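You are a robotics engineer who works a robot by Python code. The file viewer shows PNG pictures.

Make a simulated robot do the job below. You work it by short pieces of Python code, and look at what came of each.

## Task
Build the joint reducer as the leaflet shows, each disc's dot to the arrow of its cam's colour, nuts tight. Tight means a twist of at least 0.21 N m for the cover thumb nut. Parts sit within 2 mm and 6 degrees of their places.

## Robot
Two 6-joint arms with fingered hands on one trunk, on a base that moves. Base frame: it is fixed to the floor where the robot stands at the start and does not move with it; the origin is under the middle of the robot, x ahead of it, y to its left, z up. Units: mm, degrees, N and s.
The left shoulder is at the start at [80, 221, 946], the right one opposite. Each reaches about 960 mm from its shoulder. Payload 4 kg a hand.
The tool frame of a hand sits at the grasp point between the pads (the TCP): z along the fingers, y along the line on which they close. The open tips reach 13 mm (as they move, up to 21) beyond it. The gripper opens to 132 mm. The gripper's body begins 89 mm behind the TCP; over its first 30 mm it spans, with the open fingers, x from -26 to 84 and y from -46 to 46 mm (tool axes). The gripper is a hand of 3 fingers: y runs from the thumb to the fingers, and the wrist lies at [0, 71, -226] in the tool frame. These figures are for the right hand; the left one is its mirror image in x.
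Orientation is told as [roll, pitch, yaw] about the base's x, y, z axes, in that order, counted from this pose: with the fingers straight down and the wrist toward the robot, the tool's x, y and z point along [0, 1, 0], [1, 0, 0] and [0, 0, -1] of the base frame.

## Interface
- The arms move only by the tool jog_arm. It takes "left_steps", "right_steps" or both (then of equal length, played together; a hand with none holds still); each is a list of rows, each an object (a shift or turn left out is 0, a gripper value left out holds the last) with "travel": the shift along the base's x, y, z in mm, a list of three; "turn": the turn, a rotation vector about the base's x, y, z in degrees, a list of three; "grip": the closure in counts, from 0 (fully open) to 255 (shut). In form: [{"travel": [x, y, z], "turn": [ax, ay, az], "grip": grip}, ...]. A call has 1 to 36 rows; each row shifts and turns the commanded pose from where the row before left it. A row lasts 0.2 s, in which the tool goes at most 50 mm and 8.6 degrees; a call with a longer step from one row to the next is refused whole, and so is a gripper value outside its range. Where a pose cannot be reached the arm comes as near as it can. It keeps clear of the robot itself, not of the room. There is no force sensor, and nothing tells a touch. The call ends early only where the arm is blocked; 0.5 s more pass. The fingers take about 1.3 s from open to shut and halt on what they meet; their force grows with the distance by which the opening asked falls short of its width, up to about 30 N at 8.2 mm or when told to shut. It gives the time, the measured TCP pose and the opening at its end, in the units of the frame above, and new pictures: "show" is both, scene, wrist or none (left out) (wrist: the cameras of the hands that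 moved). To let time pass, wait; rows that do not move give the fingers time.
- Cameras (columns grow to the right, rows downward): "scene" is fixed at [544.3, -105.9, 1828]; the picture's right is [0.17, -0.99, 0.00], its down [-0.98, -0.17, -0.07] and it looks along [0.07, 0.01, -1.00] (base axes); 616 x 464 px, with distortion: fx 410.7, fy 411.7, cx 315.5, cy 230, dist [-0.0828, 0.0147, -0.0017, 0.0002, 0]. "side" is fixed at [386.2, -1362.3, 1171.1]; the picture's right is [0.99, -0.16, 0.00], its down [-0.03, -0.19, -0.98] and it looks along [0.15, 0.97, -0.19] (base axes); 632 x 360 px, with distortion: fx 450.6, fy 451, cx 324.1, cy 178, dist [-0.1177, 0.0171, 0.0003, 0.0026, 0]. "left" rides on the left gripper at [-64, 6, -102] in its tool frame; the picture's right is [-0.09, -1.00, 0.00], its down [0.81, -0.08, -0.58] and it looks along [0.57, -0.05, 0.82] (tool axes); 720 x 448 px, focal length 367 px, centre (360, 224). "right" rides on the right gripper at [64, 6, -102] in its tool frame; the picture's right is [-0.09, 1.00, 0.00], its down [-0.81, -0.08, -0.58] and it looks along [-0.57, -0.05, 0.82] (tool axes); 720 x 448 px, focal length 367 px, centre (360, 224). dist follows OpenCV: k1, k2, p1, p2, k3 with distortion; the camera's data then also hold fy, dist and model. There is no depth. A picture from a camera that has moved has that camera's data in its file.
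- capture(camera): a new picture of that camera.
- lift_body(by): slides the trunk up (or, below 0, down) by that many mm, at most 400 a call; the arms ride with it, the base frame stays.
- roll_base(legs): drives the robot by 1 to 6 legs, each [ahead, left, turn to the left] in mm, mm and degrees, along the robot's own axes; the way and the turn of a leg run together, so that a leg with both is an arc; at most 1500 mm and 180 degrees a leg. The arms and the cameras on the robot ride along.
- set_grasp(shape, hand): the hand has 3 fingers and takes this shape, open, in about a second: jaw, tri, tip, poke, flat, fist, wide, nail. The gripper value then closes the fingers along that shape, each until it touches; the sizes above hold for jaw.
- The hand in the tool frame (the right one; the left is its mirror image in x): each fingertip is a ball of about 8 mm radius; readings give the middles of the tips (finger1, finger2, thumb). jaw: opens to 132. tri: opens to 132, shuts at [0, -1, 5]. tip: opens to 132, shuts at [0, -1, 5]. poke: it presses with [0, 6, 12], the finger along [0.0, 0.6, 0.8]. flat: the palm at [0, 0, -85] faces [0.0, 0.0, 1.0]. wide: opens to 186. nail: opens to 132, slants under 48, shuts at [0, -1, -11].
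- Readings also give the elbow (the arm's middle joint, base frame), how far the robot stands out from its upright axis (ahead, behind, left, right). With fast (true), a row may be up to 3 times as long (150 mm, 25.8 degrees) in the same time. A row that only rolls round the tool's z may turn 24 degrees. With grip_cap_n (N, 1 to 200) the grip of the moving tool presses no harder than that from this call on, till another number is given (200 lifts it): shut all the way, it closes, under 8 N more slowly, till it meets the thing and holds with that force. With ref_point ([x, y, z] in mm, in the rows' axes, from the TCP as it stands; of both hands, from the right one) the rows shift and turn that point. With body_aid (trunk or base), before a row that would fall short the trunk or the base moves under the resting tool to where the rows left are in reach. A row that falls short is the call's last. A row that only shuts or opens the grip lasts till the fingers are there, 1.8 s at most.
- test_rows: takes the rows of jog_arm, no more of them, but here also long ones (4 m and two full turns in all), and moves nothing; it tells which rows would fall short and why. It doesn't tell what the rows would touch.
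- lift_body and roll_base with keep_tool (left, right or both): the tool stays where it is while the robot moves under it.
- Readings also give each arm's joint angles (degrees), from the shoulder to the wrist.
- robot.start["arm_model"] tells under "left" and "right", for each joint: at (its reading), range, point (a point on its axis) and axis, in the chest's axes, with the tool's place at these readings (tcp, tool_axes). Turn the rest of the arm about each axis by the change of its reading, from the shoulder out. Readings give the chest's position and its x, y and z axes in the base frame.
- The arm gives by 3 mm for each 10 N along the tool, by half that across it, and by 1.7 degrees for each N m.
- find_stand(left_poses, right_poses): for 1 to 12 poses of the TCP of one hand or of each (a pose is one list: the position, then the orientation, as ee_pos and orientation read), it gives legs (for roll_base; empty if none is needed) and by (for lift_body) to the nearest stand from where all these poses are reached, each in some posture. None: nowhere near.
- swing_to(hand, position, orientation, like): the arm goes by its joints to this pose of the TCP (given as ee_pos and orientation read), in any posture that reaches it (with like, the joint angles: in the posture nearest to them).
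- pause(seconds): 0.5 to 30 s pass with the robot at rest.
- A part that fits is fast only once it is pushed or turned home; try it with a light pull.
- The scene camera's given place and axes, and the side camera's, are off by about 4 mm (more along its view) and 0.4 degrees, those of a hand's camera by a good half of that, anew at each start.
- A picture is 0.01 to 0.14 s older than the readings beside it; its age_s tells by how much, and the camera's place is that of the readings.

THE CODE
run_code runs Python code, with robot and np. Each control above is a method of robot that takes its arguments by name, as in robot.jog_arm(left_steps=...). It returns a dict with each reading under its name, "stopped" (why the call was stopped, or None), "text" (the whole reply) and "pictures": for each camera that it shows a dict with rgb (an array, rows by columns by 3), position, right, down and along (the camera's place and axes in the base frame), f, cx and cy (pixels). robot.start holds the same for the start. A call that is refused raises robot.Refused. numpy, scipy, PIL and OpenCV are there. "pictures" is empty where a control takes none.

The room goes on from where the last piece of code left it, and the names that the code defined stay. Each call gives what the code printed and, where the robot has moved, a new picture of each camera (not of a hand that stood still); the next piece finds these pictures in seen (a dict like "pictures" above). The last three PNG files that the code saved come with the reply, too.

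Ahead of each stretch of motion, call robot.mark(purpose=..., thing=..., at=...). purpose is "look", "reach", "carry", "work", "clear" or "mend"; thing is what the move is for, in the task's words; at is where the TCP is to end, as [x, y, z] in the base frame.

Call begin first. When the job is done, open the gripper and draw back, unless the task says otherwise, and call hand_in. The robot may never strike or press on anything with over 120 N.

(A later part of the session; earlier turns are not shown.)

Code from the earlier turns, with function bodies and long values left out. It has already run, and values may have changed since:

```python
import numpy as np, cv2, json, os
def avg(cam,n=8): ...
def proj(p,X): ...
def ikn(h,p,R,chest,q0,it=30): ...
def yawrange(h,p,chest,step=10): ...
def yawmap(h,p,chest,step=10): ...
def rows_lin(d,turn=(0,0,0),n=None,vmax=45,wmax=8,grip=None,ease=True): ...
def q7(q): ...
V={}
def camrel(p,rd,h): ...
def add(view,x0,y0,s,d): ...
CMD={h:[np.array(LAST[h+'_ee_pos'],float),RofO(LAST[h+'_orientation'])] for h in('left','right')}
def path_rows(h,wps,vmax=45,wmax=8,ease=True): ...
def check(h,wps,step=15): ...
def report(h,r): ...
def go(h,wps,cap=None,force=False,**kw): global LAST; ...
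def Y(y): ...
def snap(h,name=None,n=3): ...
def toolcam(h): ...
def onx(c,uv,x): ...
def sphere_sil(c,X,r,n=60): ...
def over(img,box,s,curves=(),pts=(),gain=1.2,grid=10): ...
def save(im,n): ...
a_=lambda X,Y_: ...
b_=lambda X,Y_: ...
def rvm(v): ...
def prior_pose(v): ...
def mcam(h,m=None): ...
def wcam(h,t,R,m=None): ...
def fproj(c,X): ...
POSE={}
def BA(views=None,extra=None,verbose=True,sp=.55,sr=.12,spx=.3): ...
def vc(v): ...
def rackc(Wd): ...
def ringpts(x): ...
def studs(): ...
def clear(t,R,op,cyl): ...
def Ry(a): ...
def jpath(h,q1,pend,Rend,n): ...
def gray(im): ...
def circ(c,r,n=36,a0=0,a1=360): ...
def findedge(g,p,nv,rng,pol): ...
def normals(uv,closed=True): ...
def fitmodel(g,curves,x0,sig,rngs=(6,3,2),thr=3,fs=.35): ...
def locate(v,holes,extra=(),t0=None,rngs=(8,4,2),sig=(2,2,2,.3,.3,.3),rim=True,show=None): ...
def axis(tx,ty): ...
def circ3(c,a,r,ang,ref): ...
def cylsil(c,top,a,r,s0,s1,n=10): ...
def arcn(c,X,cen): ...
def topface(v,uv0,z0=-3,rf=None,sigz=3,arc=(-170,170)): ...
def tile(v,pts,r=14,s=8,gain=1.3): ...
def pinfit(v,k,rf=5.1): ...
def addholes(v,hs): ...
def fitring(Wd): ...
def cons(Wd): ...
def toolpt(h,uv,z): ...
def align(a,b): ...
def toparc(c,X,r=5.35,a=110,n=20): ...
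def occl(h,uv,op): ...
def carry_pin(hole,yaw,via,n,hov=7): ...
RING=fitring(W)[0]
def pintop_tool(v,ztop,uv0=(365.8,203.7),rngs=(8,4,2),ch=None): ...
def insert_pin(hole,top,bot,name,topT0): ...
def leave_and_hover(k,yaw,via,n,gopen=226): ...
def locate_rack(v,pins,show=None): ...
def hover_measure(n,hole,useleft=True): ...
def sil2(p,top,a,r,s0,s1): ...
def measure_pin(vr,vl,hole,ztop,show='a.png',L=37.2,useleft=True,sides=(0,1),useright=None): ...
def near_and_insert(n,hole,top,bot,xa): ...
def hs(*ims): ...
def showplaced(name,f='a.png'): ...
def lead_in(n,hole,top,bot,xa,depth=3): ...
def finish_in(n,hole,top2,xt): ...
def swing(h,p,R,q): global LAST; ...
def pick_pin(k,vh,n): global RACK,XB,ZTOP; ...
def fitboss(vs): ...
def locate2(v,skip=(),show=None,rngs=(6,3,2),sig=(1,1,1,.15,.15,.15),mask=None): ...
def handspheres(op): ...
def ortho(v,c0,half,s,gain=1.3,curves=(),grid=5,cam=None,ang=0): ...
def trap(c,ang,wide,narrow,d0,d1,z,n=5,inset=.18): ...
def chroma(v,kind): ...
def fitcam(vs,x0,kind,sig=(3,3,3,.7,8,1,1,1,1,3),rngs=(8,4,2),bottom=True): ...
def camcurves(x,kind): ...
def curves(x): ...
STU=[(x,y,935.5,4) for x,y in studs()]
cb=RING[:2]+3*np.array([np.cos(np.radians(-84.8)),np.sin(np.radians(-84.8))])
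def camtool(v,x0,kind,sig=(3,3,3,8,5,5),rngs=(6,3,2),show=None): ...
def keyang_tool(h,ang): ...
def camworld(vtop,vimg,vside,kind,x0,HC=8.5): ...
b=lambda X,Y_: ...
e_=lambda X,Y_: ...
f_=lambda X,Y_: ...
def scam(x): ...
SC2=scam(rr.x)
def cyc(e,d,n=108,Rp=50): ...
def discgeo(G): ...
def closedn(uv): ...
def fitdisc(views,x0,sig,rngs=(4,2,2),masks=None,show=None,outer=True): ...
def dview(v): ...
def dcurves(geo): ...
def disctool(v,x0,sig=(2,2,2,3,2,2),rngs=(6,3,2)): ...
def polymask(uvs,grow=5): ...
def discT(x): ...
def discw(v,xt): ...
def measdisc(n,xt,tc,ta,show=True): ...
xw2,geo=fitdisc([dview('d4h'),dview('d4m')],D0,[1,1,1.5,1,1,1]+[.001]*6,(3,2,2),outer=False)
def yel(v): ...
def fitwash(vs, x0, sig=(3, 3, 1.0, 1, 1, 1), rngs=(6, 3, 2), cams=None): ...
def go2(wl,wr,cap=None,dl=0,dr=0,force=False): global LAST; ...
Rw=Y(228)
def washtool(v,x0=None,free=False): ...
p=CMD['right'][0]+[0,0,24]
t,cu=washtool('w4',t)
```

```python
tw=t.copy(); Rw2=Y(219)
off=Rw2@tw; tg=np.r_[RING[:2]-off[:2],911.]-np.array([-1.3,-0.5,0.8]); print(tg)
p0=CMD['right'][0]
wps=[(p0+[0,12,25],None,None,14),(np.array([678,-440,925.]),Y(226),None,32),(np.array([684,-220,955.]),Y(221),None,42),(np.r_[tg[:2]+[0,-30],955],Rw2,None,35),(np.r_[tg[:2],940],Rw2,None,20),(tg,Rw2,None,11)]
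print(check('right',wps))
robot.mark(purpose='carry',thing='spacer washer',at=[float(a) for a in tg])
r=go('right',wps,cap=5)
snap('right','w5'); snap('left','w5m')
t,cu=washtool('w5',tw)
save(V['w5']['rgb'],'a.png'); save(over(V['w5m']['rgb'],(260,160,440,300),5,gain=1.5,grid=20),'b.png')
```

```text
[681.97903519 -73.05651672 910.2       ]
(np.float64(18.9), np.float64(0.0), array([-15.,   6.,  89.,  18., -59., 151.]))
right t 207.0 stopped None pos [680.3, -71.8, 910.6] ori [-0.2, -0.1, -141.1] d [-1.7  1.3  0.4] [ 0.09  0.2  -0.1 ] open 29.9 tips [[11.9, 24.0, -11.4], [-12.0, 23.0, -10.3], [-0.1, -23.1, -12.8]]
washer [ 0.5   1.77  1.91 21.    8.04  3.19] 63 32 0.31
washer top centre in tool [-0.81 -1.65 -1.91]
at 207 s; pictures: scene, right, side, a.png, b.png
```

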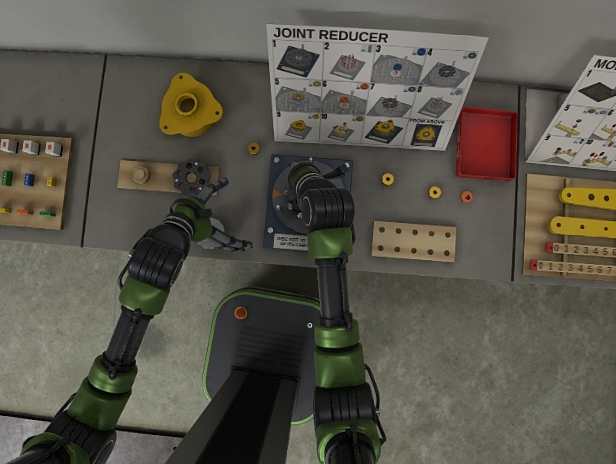

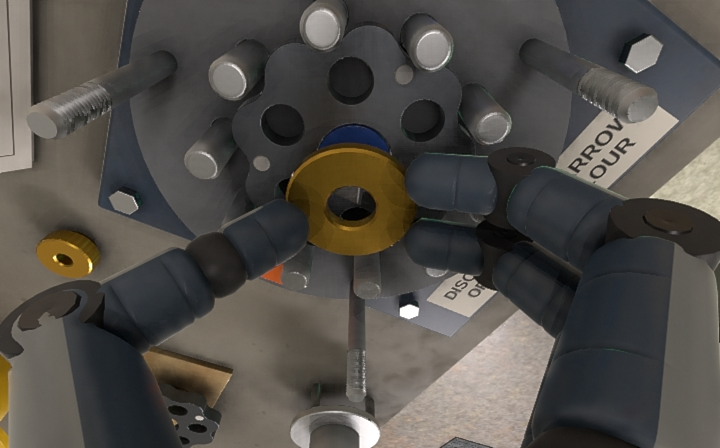

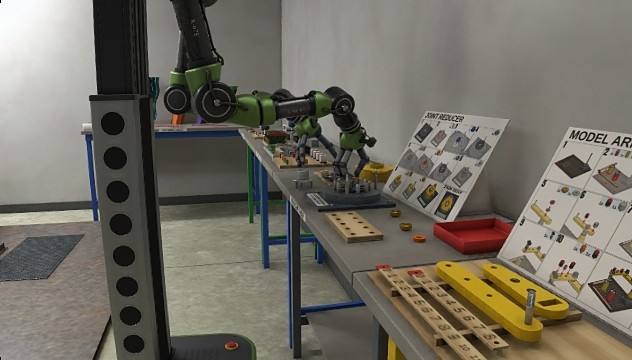

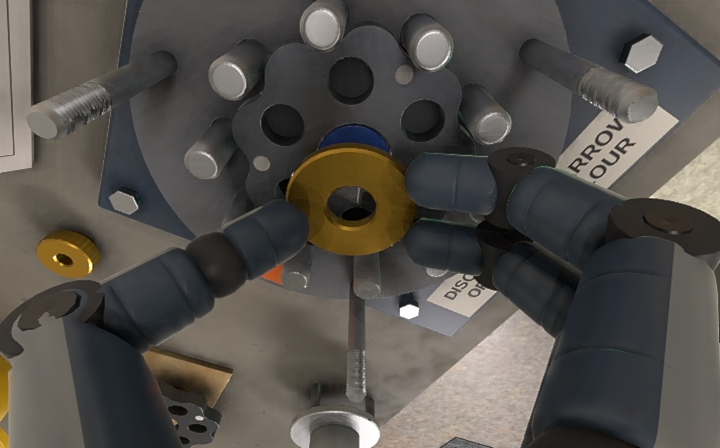

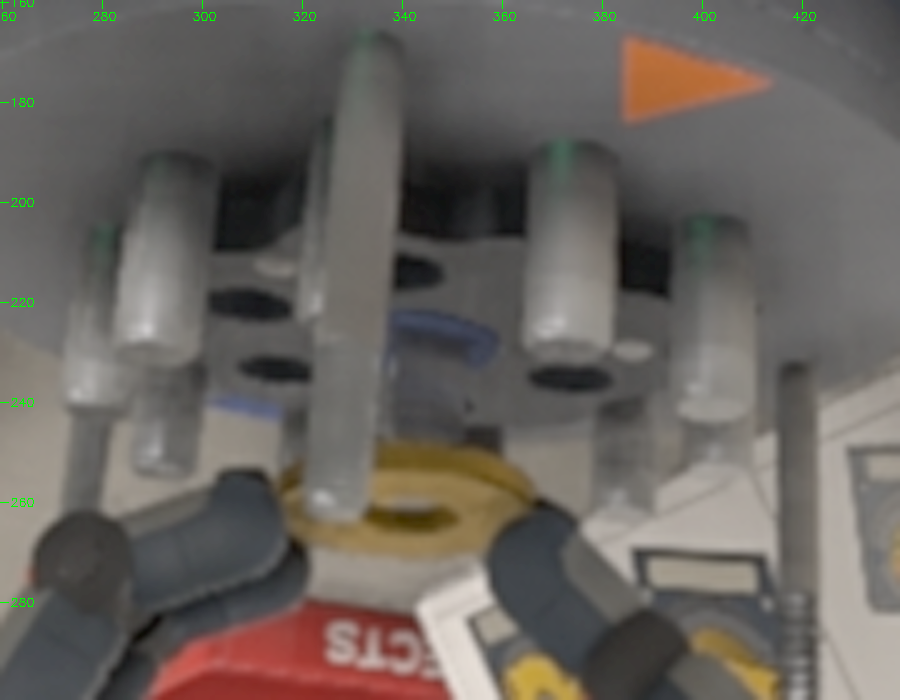

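```python
NAILM=[np.array([[0,285],[100,275],[190,228],[275,195],[312,225],[300,255],[170,350],[180,448],[0,448]]),np.array([[402,148],[555,143],[720,200],[720,448],[535,448],[480,290],[402,270]])]
def measwash(n,t0,show=True):
    v=n; m=mcam('right'); g=yel(v); Z=np.array([0,0,1.])
    def geo(x):
        F=rvm([x[3],x[4],0]); nn=F@Z; c=x[:3]; b=c+nn*3.0; d=c-m['position']; return F,nn,c,b,d
    def curves(x):
        F,nn,c,b,d=geo(x); out=[]
        uv,k=arcn(m,circ3(c,nn,21.0,np.linspace(-42,42,18),d),c); out.append((uv,-1,k))
        uv,k=arcn(m,circ3(b,nn,21.0,np.linspace(-52,52,20),-d),b); out.append((uv,-1,k))
        uv,k=arcn(m,circ3(c,nn,8.04,np.linspace(-75,75,12),-d),c); out.append((uv,1,k))
        uv,k=arcn(m,circ3(b,nn,8.04,np.linspace(-75,75,12),d),b); out.append((uv,1,k))
        return out
    x,info=fitmodel(g,curves,t0,(2,2,1.,2,2),(4,2,2)); print('washer in tool',x.round(2),info['n'],info['inl'],round(info['rms'],2))
    F,nn,c,b,d=geo(x); wm=fproj(m,np.r_[circ3(c,nn,21,np.arange(0,360,10),d),circ3(b,nn,21,np.arange(0,360,10),d)])
    locate2(v,mask=polymask(NAILM+[wm],4),sig=(1.5,1.5,1.5,.2,.2,.2))
    t,R=POSE[v]; bw=t+R@b; cw=t+R@c; print('hole bottom',bw.round(2),'err',(bw[:2]-RING[:2]).round(2),'tcp',t.round(2))
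    locate2(n+'m',mask=polymask([np.array([[255,250],[410,250],[410,330],[255,330]])],0)); cl=vc(n+'m')
    nw=R@nn
    if show:
        save(hs(over(V[v]['rgb'],(280,130,430,270),4,[q[0] for q in curves(x)]+[fproj(vc(v),circ(np.r_[RING[:2],905.2],7.5,30))],gain=1.6,grid=20),over(V[n+'m']['rgb'],(300,210,380,280),8,[fproj(cl,circ3(cw,nw,21,np.arange(0,361,10),np.array([1.,0,0]))),fproj(cl,circ3(bw,nw,21,np.arange(0,361,10),np.array([1.,0,0])))],gain=1.5,grid=20)),'a.png')
    return x,bw
xw5,bw=measwash('w5',np.r_[tw,0,0])
```

```text
washer in tool [-0.14 -1.36 -3.15 -2.99  1.36] 59 39 0.27
w5 dpose [ 0.4  -0.38 -0.15  0.02  0.04 -0.37] {'n': 121, 'inl': 85} 0.27 vs cmd [-1.97  0.18 -0.46]
hole bottom [680.91 -72.07 909.89] err [-1.34 -0.18] tcp [680.01 -72.88 909.74]
w5m dpose [-0.69 -1.25  0.57 -0.31 -0.11 -0.08] {'n': 152, 'inl': 112} 0.29 vs cmd [-1.1   0.18  2.4 ]
at 207 s; pictures: a.png
```

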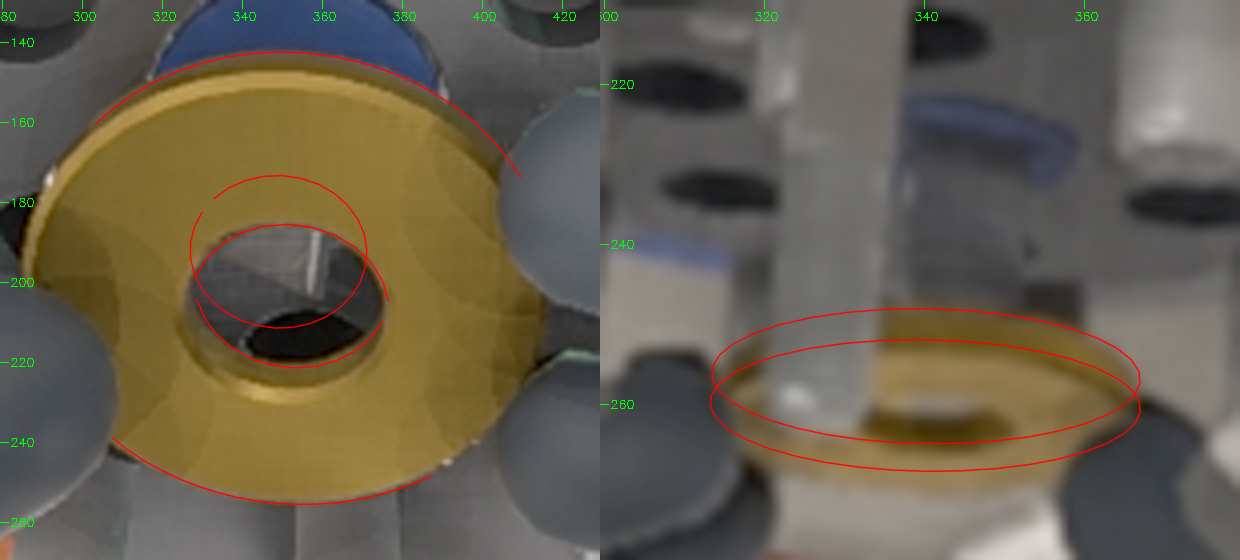

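```python
p=CMD['right'][0]+[1.1,0.1,-3.6]
robot.mark(purpose='carry',thing='spacer washer',at=[float(a) for a in p-[0,0,11]])
r=go('right',[(p,Rw2,None,2)],cap=5)
snap('right','w6'); snap('left','w6m')
xw6,bw=measwash('w6',xw5)
```

```text
right t 207.8 stopped None pos [682.2, -72.6, 906.2] ori [-0.2, -0.1, -141.1] d [-0.9  0.4 -0.4] [ 0.09  0.2  -0.1 ] open 29.9 tips [[11.9, 24.0, -11.4], [-12.0, 23.0, -10.3], [-0.1, -23.1, -12.8]]
washer in tool [-0.17 -1.38 -3.04 -4.49  0.65] 61 42 0.28
w6 dpose [-0.43 -0.14  0.09  0.04  0.08 -0.14] {'n': 116, 'inl': 87} 0.27 vs cmd [-1.71  0.42 -0.72]
hole bottom [682.18 -71.71 905.93] err [-0.07  0.18] tcp [681.37 -72.53 905.88]
w6m dpose [-0.76 -1.22  0.51 -0.34 -0.15 -0.09] {'n': 150, 'inl': 100} 0.27 vs cmd [-1.07  0.15  2.34]
at 208 s; pictures: scene, right, side, a.png
```

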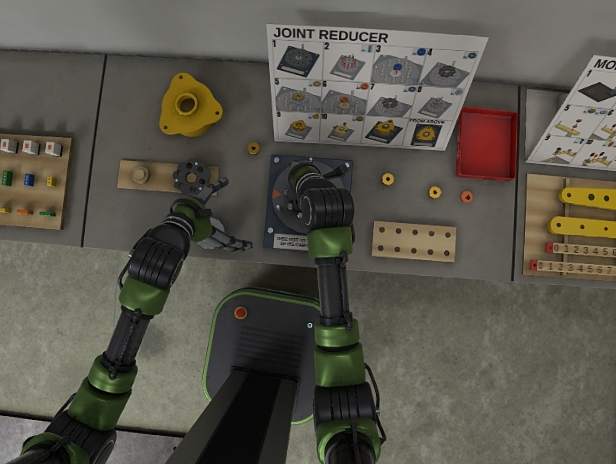

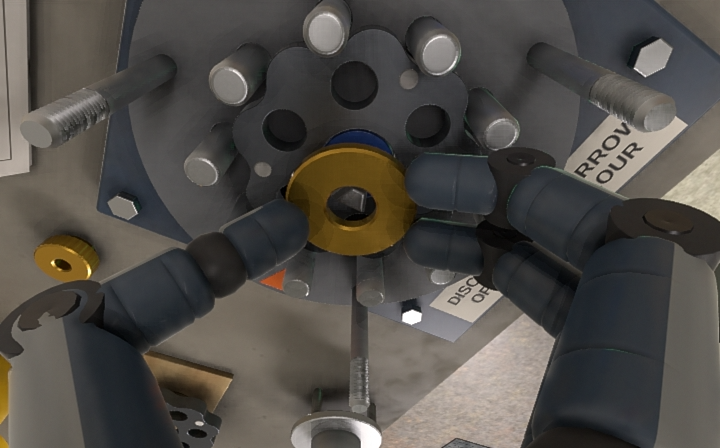

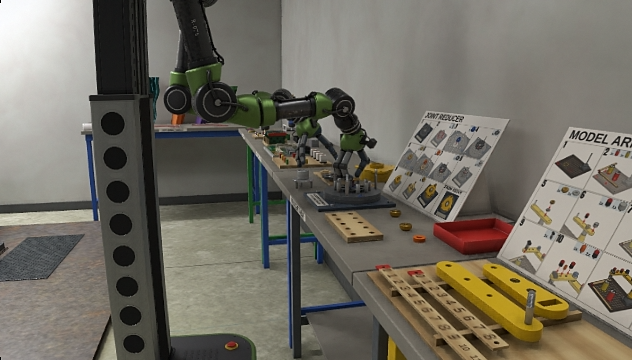

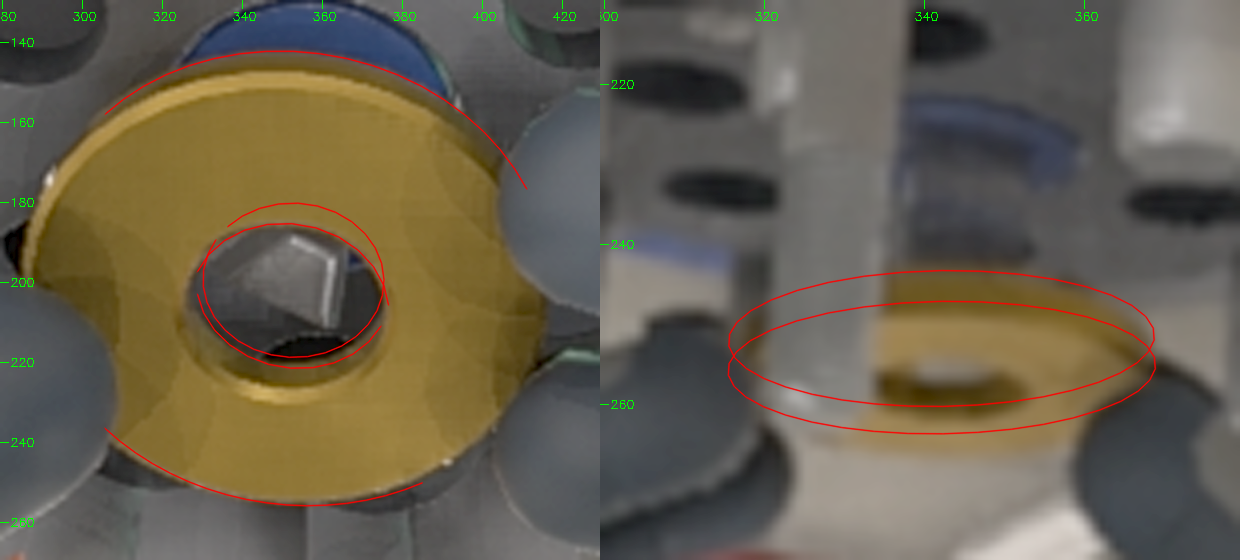

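```python
p=CMD['right'][0]+[0,0,-11]
r=go('right',[(p+[0,0,7],Rw2,None,2),(p,Rw2,None,3.5)],cap=5,ease=False)
snap('right','w7'); snap('left','w7m')
xw7,bw=measwash('w7',xw6)
```

```text
right t 208.9 stopped None pos [682.0, -70.9, 897.0] ori [-0.2, -0.1, -141.1] d [-1.1  2.1  1.4] [ 0.09  0.2  -0.1 ] open 29.9 tips [[11.9, 24.0, -11.4], [-12.0, 23.0, -10.3], [0.1, -22.2, -13.5]]
washer in tool [ 0.18 -1.67 -3.89 -2.81 -0.26] 60 38 0.26
w7 dpose [-0.15 -1.15  0.62  0.03 -0.   -0.24] {'n': 110, 'inl': 80} 0.28 vs cmd [-1.87  0.47  0.86]
hole bottom [682.5  -71.67 897.36] err [0.25 0.21] tcp [681.21 -72.49 896.46]
w7m dpose [-0.84 -1.25  0.58 -0.28 -0.18 -0.15] {'n': 159, 'inl': 106} 0.29 vs cmd [-1.15  0.18  2.31]
at 209 s; pictures: scene, right, side, a.png
```

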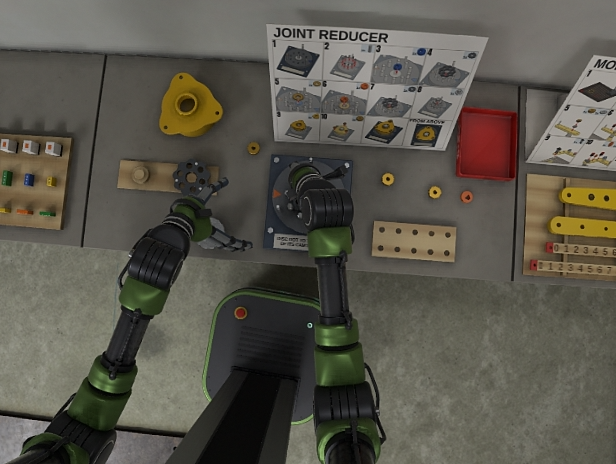

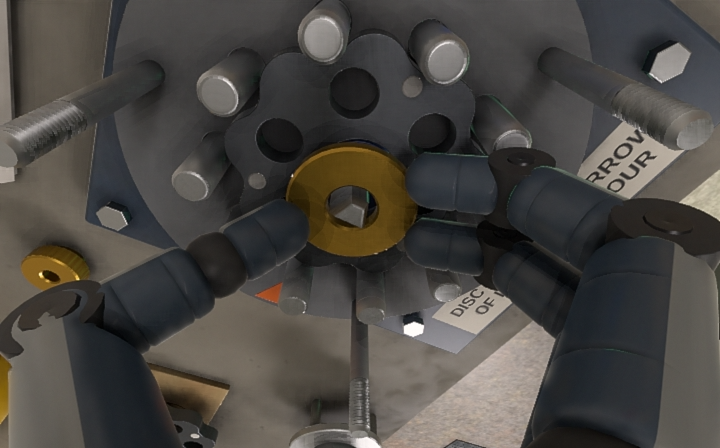

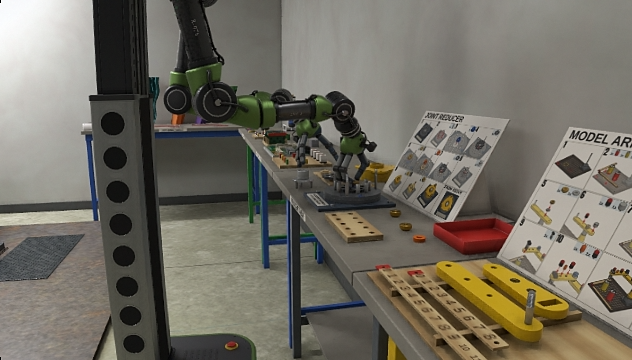

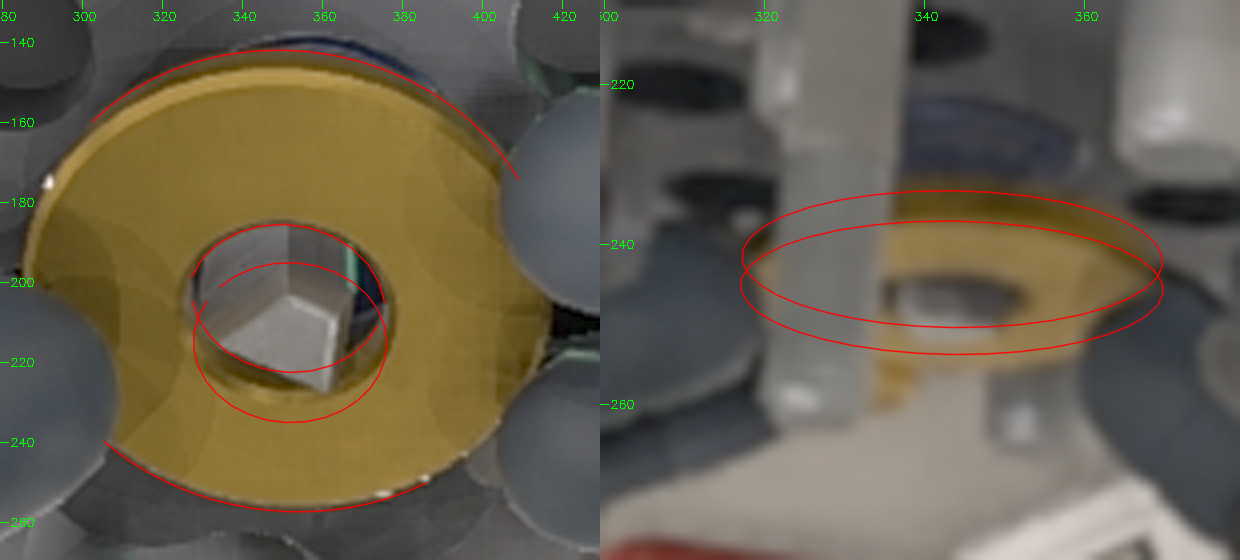

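```python
p=CMD['right'][0]
robot.mark(purpose='clear',thing='spacer washer',at=[float(a) for a in p+[0,0,55]])
r=go('right',[(p,Rw2,174),(p+[0,0,20],Rw2,174,15),(p+[0,0,55],Rw2,174,30)],ease=False)
snap('right','w8'); snap('left','w8m')
save(V['w8']['rgb'],'a.png'); save(over(V['w8m']['rgb'],(260,160,440,300),5,gain=1.5,grid=20),'b.png')
```

```text
right t 211.0 stopped None pos [682.4, -70.2, 951.3] ori [-0.2, 0.0, -141.1] d [-0.7  2.8  0.7] [ 0.16  0.13 -0.1 ] open 41.9 tips [[12.0, 28.5, -10.2], [-12.0, 29.0, -11.5], [0.5, -30.6, -11.8]]
at 211 s; pictures: scene, right, side, a.png, b.png
```

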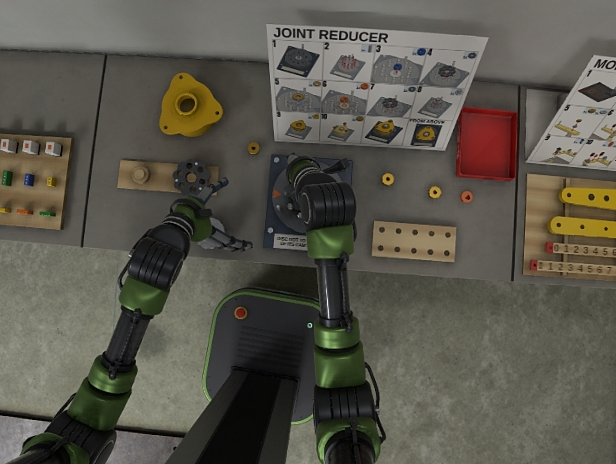

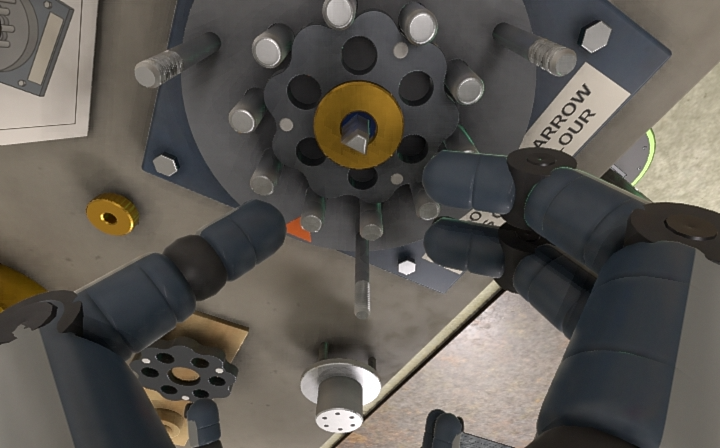

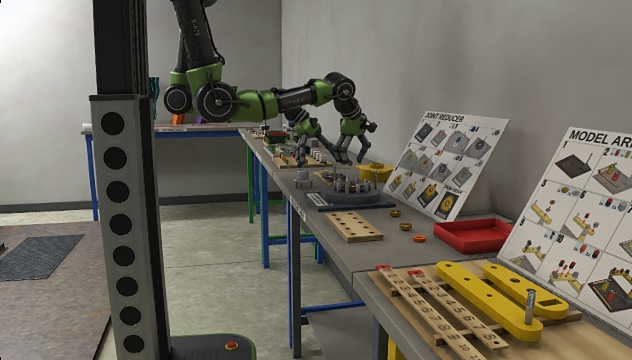

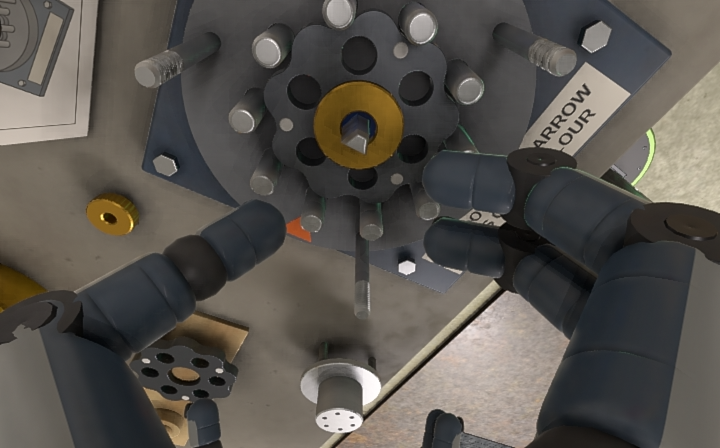

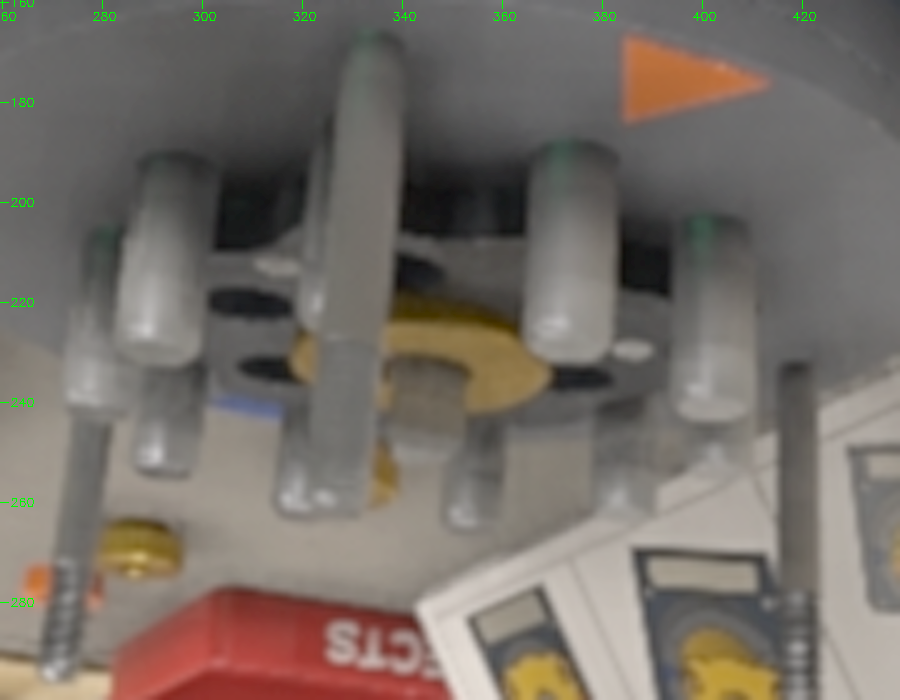

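```python
locate2('w8',mask=polymask([np.array([[0,285],[100,275],[170,228],[255,195],[292,225],[280,255],[170,350],[180,448],[0,448]]),np.array([[420,146],[575,143],[720,200],[720,448],[535,448],[480,290],[420,270]])],4))
x,cu=fitwash(['w8'],[RING[0],RING[1],887.5,21,8.04,3.0],sig=(2,2,3,.01,.01,.3),rngs=(4,2,2))
sc=dict(SC2); print(type(SC2),SC2.keys() if hasattr(SC2,'keys') else None)
im=avg('scene',3); im=im['rgb'] if isinstance(im,dict) else im
g=[]
for xx in range(740,860,20): g.append(proj(SC2,np.array([[xx,y,876.] for y in np.linspace(-600,-400,5)])))
save(over(im,(420,90,540,250),6,g,gain=1.3,grid=20),'a.png')
print(np.round([gg[0] for gg in g]))
```

```text
w8 dpose [-0.08 -0.1  -0.95 -0.01 -0.02 -0.03] {'n': 151, 'inl': 98} 0.26 vs cmd [-0.95  1.6   0.16]
washer [682.85 -73.02 890.59  21.     8.04   2.86] 66 52 0.26
<class 'dict'> dict_keys(['position', 'right', 'down', 'along', 'f', 'cx', 'cy', 'fy', 'dist', 'model', 'age_s', 'rgb', 'all'])
[[530. 209.]
 [531. 201.]
 [532. 193.]
 [533. 185.]
 [534. 177.]
 [535. 169.]]
at 211 s; pictures: a.png
```

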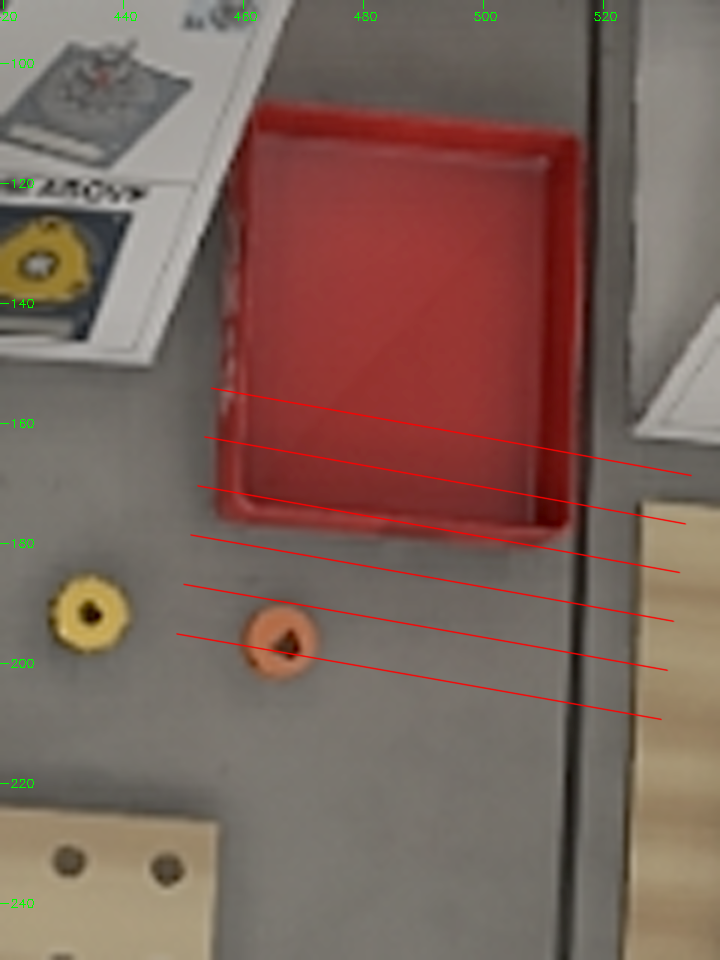

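```python
locate2('w8m'); cl=vc('w8m')
x2,cu=fitwash(['w8','w8m'],[RING[0],RING[1],888.5,21,8.04,3.0],sig=(2,2,3,1,1,.3),rngs=(3,2,2))
ims=[]
for zt in (887.5,890.6):
    ims.append(over(V['w8m']['rgb'],(305,200,385,260),8,[fproj(cl,circ(np.r_[RING[:2],zt],21,60,0,359)),fproj(cl,circ(np.r_[RING[:2],zt-3],21,60,0,359)),fproj(cl,circ(np.r_[RING[:2],905.2],6,60,0,359))],gain=1.5,grid=20))
save(hs(*ims),'a.png')
cr=vc('w8')
save(over(V['w8']['rgb'],(290,60,430,190),7,[fproj(cr,circ(np.r_[RING[:2],887.5],21,60,0,359)),fproj(cr,circ(np.r_[RING[:2],884.5],21,60,0,359))],gain=1.5,grid=20),'b.png')
```

```text
w8m dpose [-0.85 -1.29  0.59 -0.38 -0.14 -0.09] {'n': 198, 'inl': 126} 0.28 vs cmd [-1.26  0.18  2.42]
washer [682.76 -72.94 890.41  21.     8.1    3.08] 109 72 0.26
at 211 s; pictures: a.png, b.png
```

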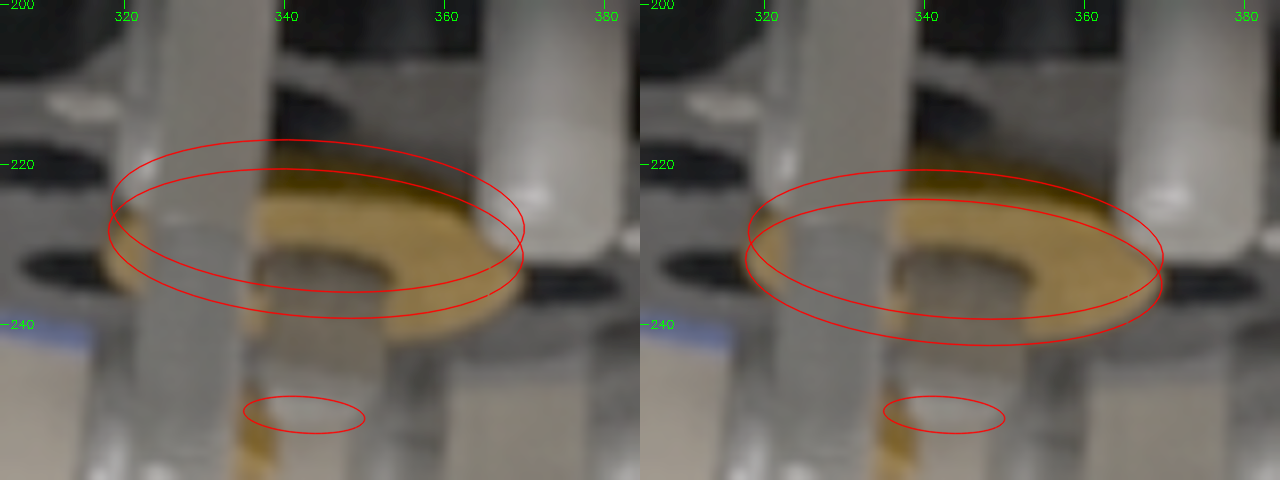

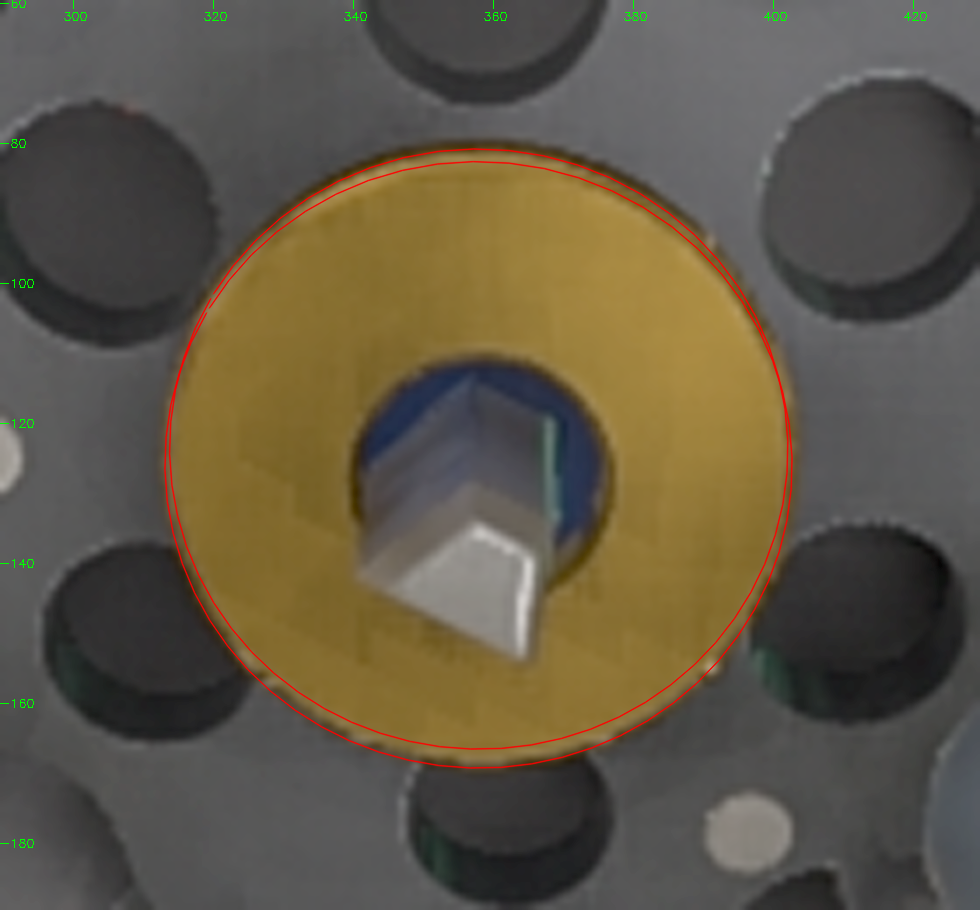

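```python
xd,geo=fitdisc([dview('w8'),dview('w8m')],xw2,[1,1,2,1,1,1]+[.001]*6,(3,2,2),outer=False)
xd_,geo_=fitdisc([dview('w5m')],xw2,[.1,.1,2,.1,.3,.3]+[.001]*6,(3,2,2),outer=False)
cl=vc('w5m')
cb3=lambda z:circ(np.r_[cb,z],13.86,60,0,359)
save(over(V['w5m']['rgb'],(280,180,420,260),10,[fproj(cl,c) for c in dcurves(geo)]+[fproj(cl,cb3(883.9))],gain=1.7,grid=20),'a.png')
save(over(V['w5m']['rgb'],(280,180,420,260),10,gain=1.7,grid=20),'b.png')
cr=vc('d4m')
save(hs(over(V['d4m']['rgb'],(330,180,430,270),7,[fproj(cr,c) for c in dcurves(geo)]+[fproj(cr,cb3(883.9))],gain=1.7,grid=20),over(V['d4m']['rgb'],(330,180,430,270),7,gain=1.7,grid=20)),'c.png')
```

```text
disc [ 6.8243e+02 -7.4560e+01  8.8452e+02  3.5250e+01  1.5000e-01  8.0000e-02
  3.0000e+00  6.8500e+00  2.9000e+01  7.6100e+00  1.4350e+01  3.5450e+01] 297 213 0.3
disc [ 6.8223e+02 -7.4650e+01  8.8434e+02  3.5520e+01 -3.0000e-02  7.0000e-02
  3.0000e+00  6.8500e+00  2.9000e+01  7.6100e+00  1.4350e+01  3.5450e+01] 153 104 0.32
at 211 s; pictures: a.png, b.png, c.png
```

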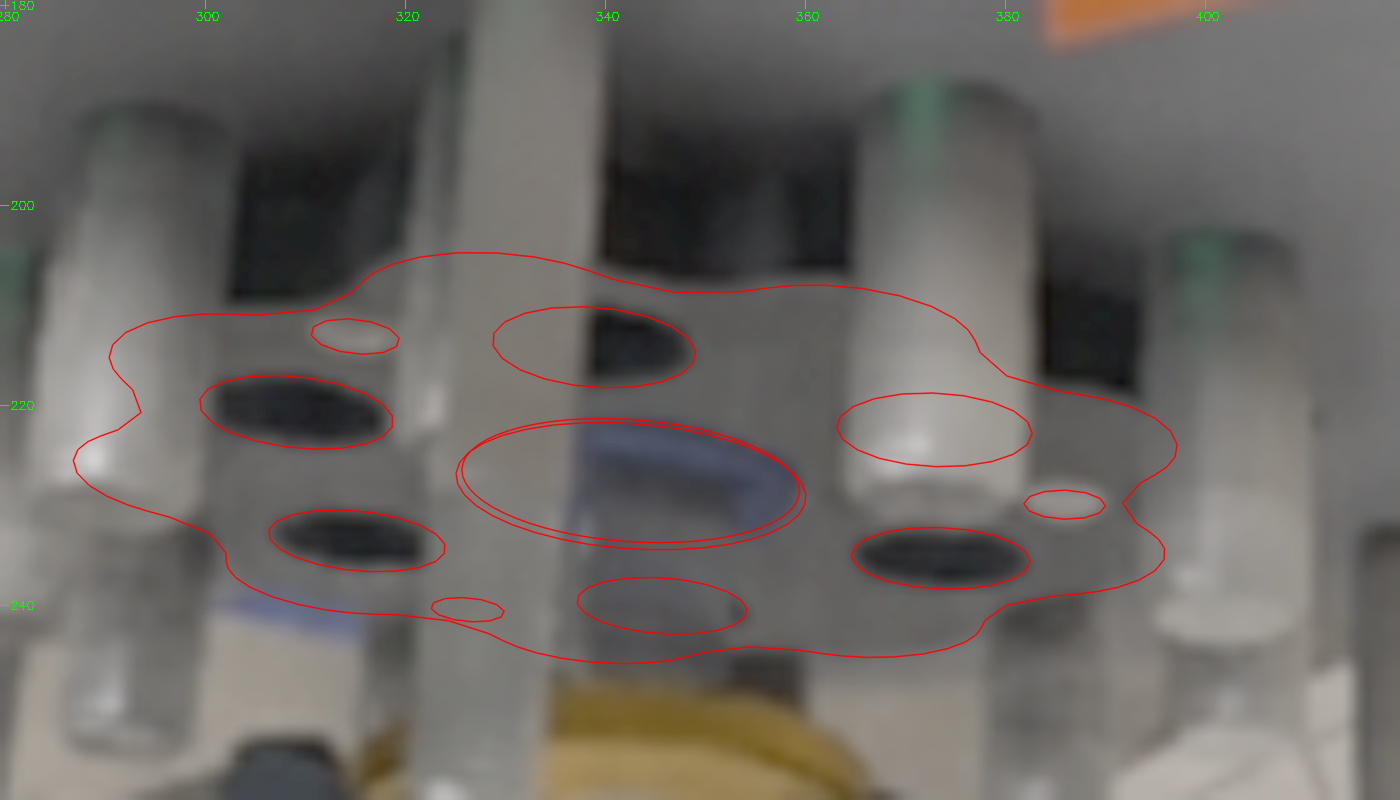

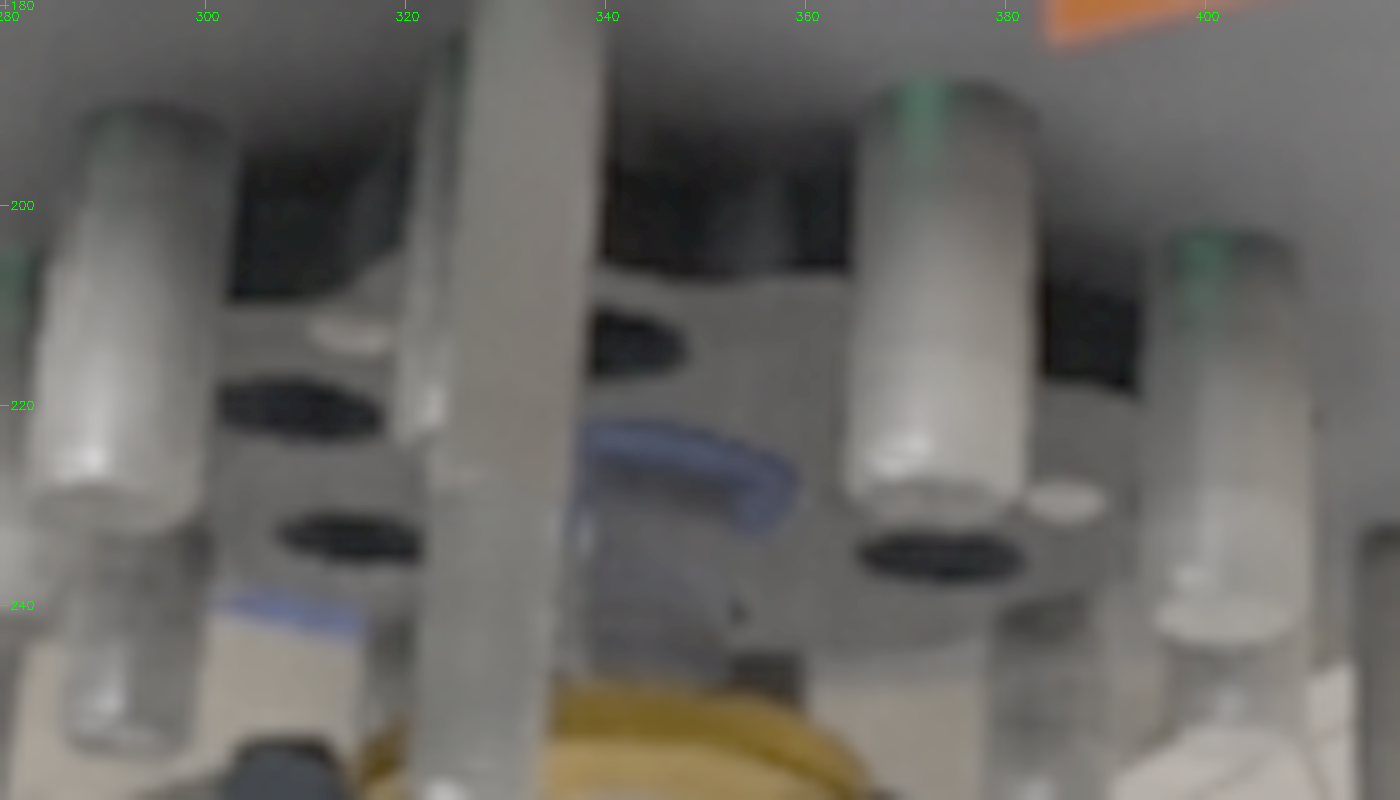

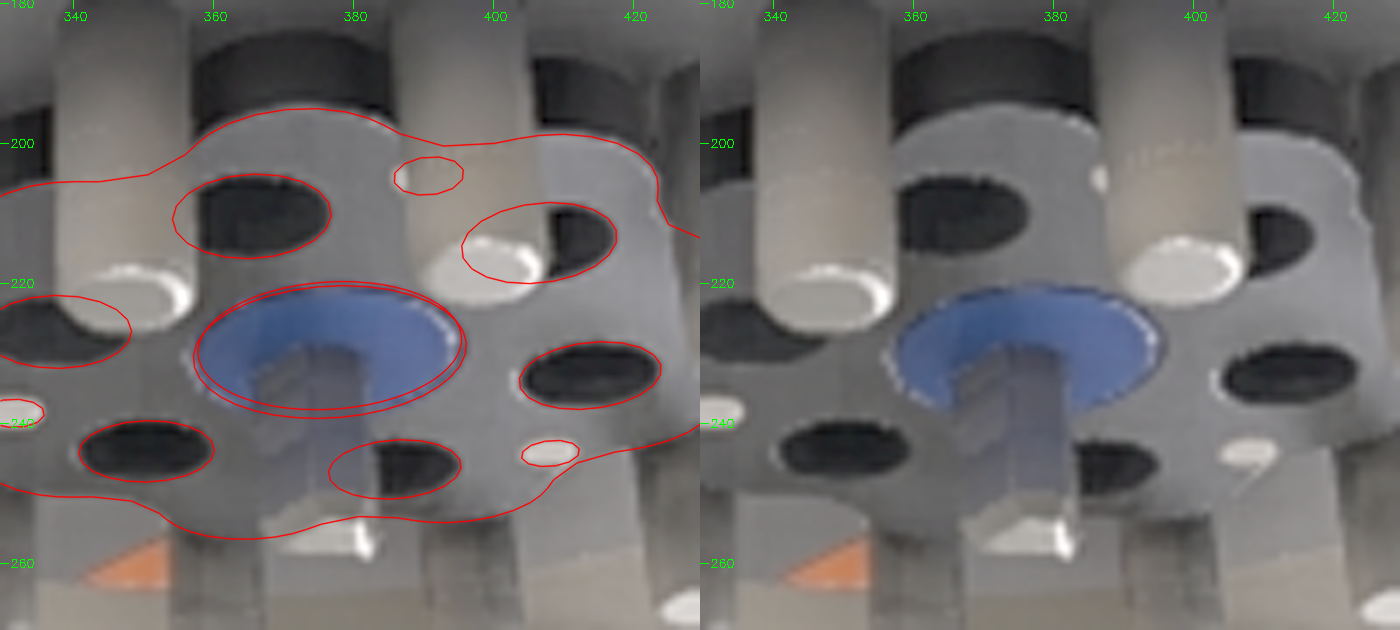

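```python
for v,col,r0,r1,zz in(('w5m',343,243,276,912),('w7m',347,228,260,899),('w8m',342,212,228,887),('w8m',356,214,248,887)):
    a=V[v]['rgb'][r0:r1,col-1:col+2].astype(float).mean(1)
    print(v,col); print([(r0+i,int(q[0]),int(q[0]-q[2])) for i,q in enumerate(a)])
    c=vc(v); d=RING[:2]-c['position'][:2]; d/=np.linalg.norm(d)
    near=np.r_[RING[:2]-21*d,zz]; far=np.r_[RING[:2]+21*d,zz]
    print('  near',fproj(c,np.array([near,near+[0,0,1]])).round(2).tolist(),'far',fproj(c,np.array([far,far+[0,0,1]])).round(2).tolist())
save(hs(over(V['w8m']['rgb'],(310,205,380,255),10,gain=1.8,grid=10),over(V['w7m']['rgb'],(310,220,380,270),10,gain=1.8,grid=10)),'a.png')
```

```text
w5m 343
[(243, 38, 0), (244, 36, 0), (245, 39, 1), (246, 42, 4), (247, 48, 14), (248, 57, 28), (249, 65, 43), (250, 68, 53), (251, 69, 57), (252, 70, 59), (253, 77, 61), (254, 95, 64), (255, 112, 68), (256, 115, 70), (257, 113, 68), (258, 109, 60), (259, 108, 46), (260, 103, 32), (261, 78, 26), (262, 47, 27), (263, 34, 31), (264, 39, 37), (265, 47, 43), (266, 73, 52), (267, 105, 61), (268, 118, 67), (269, 118, 67), (270, 115, 59), (271, 112, 45), (272, 116, 31), (273, 120, 22), (274, 118, 19), (275, 113, 18)]
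  near [[342.31, 251.95], [342.21, 253.26]] far [[341.24, 266.94], [341.15, 268.1]]
w7m 347
[(228, 28, -6), (229, 24, -7), (230, 22, -7), (231, 27, 1), (232, 36, 15), (233, 40, 27), (234, 43, 35), (235, 44, 39), (236, 51, 46), (237, 70, 53), (238, 93, 61), (239, 105, 65), (240, 106, 66), (241, 104, 66), (242, 102, 61), (243, 91, 48), (244, 62, 30), (245, 37, 12), (246, 34, 3), (247, 38, 3), (248, 42, 4), (249, 50, 6), (250, 78, 12), (251, 111, 25), (252, 118, 44), (253, 118, 59), (254, 119, 63), (255, 114, 51), (256, 106, 34), (257, 100, 21), (258, 101, 16), (259, 103, 15)]
  near [[343.7, 235.44], [343.61, 236.7]] far [[342.53, 252.25], [342.45, 253.37]]
w8m 342
[(212, 6, 0), (213, 7, -1), (214, 7, -1), (215, 9, -2), (216, 10, 0), (217, 12, 4), (218, 16, 10), (219, 25, 19), (220, 30, 25), (221, 32, 28), (222, 33, 33), (223, 41, 39), (224, 69, 49), (225, 98, 59), (226, 104, 64), (227, 102, 65)]
  near [[344.75, 220.19], [344.67, 221.41]] far [[343.44, 238.57], [343.37, 239.66]]
w8m 356
[(214, 47, 4), (215, 48, 4), (216, 46, 4), (217, 41, 4), (218, 36, 4), (219, 34, 5), (220, 31, 10), (221, 28, 17), (222, 29, 24), (223, 32, 31), (224, 43, 41), (225, 69, 54), (226, 94, 64), (227, 104, 68), (228, 104, 67), (229, 102, 66), (230, 101, 65), (231, 101, 64), (232, 102, 65), (233, 103, 63), (234, 102, 63), (235, 100, 62), (236, 101, 62), (237, 101, 62), (238, 102, 63), (239, 101, 62), (240, 100, 57), (241, 92, 45), (242, 70, 29), (243, 52, 13), (244, 47, 6), (245, 45, 4), (246, 42, 3), (247, 42, 4)]
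  near [[344.75, 220.19], [344.67, 221.41]] far [[343.44, 238.57], [343.37, 239.66]]
at 211 s; pictures: a.png
```

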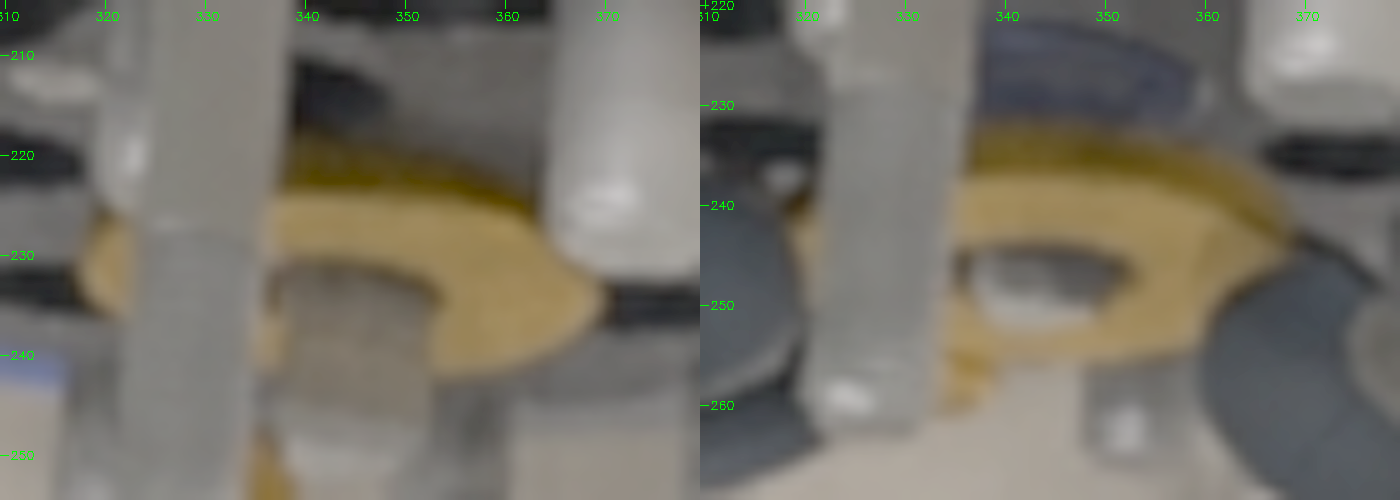

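```python
print([round(clear(CMD['right'][0]-[0,0,8],CMD['right'][1],op,STU),1) for op in (42,70,100,132)], STU)
Ro=Y(231.0)
oc=np.array([751.55,-451.1])
# cam centre at tool y=-1.9 when gripped by thumb and two fingers
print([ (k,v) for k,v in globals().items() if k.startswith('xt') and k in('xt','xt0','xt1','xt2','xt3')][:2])
x_,F_,ax_,im_=camtool('bc4',np.array([0,-2,6.4,keyang_tool('left',-84.8)*0+np.degrees(np.arctan2(*( V['bc4']['cmd'][1].T@[np.cos(np.radians(-84.8)),np.sin(np.radians(-84.8)),0])[[1,0]])),0,0]),'blue')
for k in('bc1','bc2','bc3','bc4'): print(k,V[k]['cmd'][0].round(1),V[k]['rd']['left_ee_pos'],V[k]['rd']['left_fingertips'])
```

```text
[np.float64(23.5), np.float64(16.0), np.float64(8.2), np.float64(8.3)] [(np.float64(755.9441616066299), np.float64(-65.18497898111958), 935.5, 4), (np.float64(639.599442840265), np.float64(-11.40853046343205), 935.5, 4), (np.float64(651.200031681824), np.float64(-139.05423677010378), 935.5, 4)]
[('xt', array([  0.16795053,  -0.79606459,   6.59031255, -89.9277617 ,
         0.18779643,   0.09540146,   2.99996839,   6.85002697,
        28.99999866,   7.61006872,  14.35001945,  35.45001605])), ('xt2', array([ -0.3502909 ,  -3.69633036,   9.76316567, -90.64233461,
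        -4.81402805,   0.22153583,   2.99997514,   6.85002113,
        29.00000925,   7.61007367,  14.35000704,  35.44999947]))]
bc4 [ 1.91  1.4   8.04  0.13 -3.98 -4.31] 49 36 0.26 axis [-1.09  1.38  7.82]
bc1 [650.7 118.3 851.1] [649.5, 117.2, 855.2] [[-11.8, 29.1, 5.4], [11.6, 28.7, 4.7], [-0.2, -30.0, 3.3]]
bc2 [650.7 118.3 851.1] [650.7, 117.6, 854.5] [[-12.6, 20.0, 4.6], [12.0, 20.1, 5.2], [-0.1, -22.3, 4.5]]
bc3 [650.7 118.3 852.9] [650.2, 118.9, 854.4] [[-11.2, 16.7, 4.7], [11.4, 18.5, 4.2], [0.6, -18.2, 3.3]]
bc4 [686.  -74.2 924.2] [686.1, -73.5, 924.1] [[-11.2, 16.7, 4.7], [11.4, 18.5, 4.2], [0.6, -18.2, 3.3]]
at 211 s; pictures: none, as the robot has not moved
```

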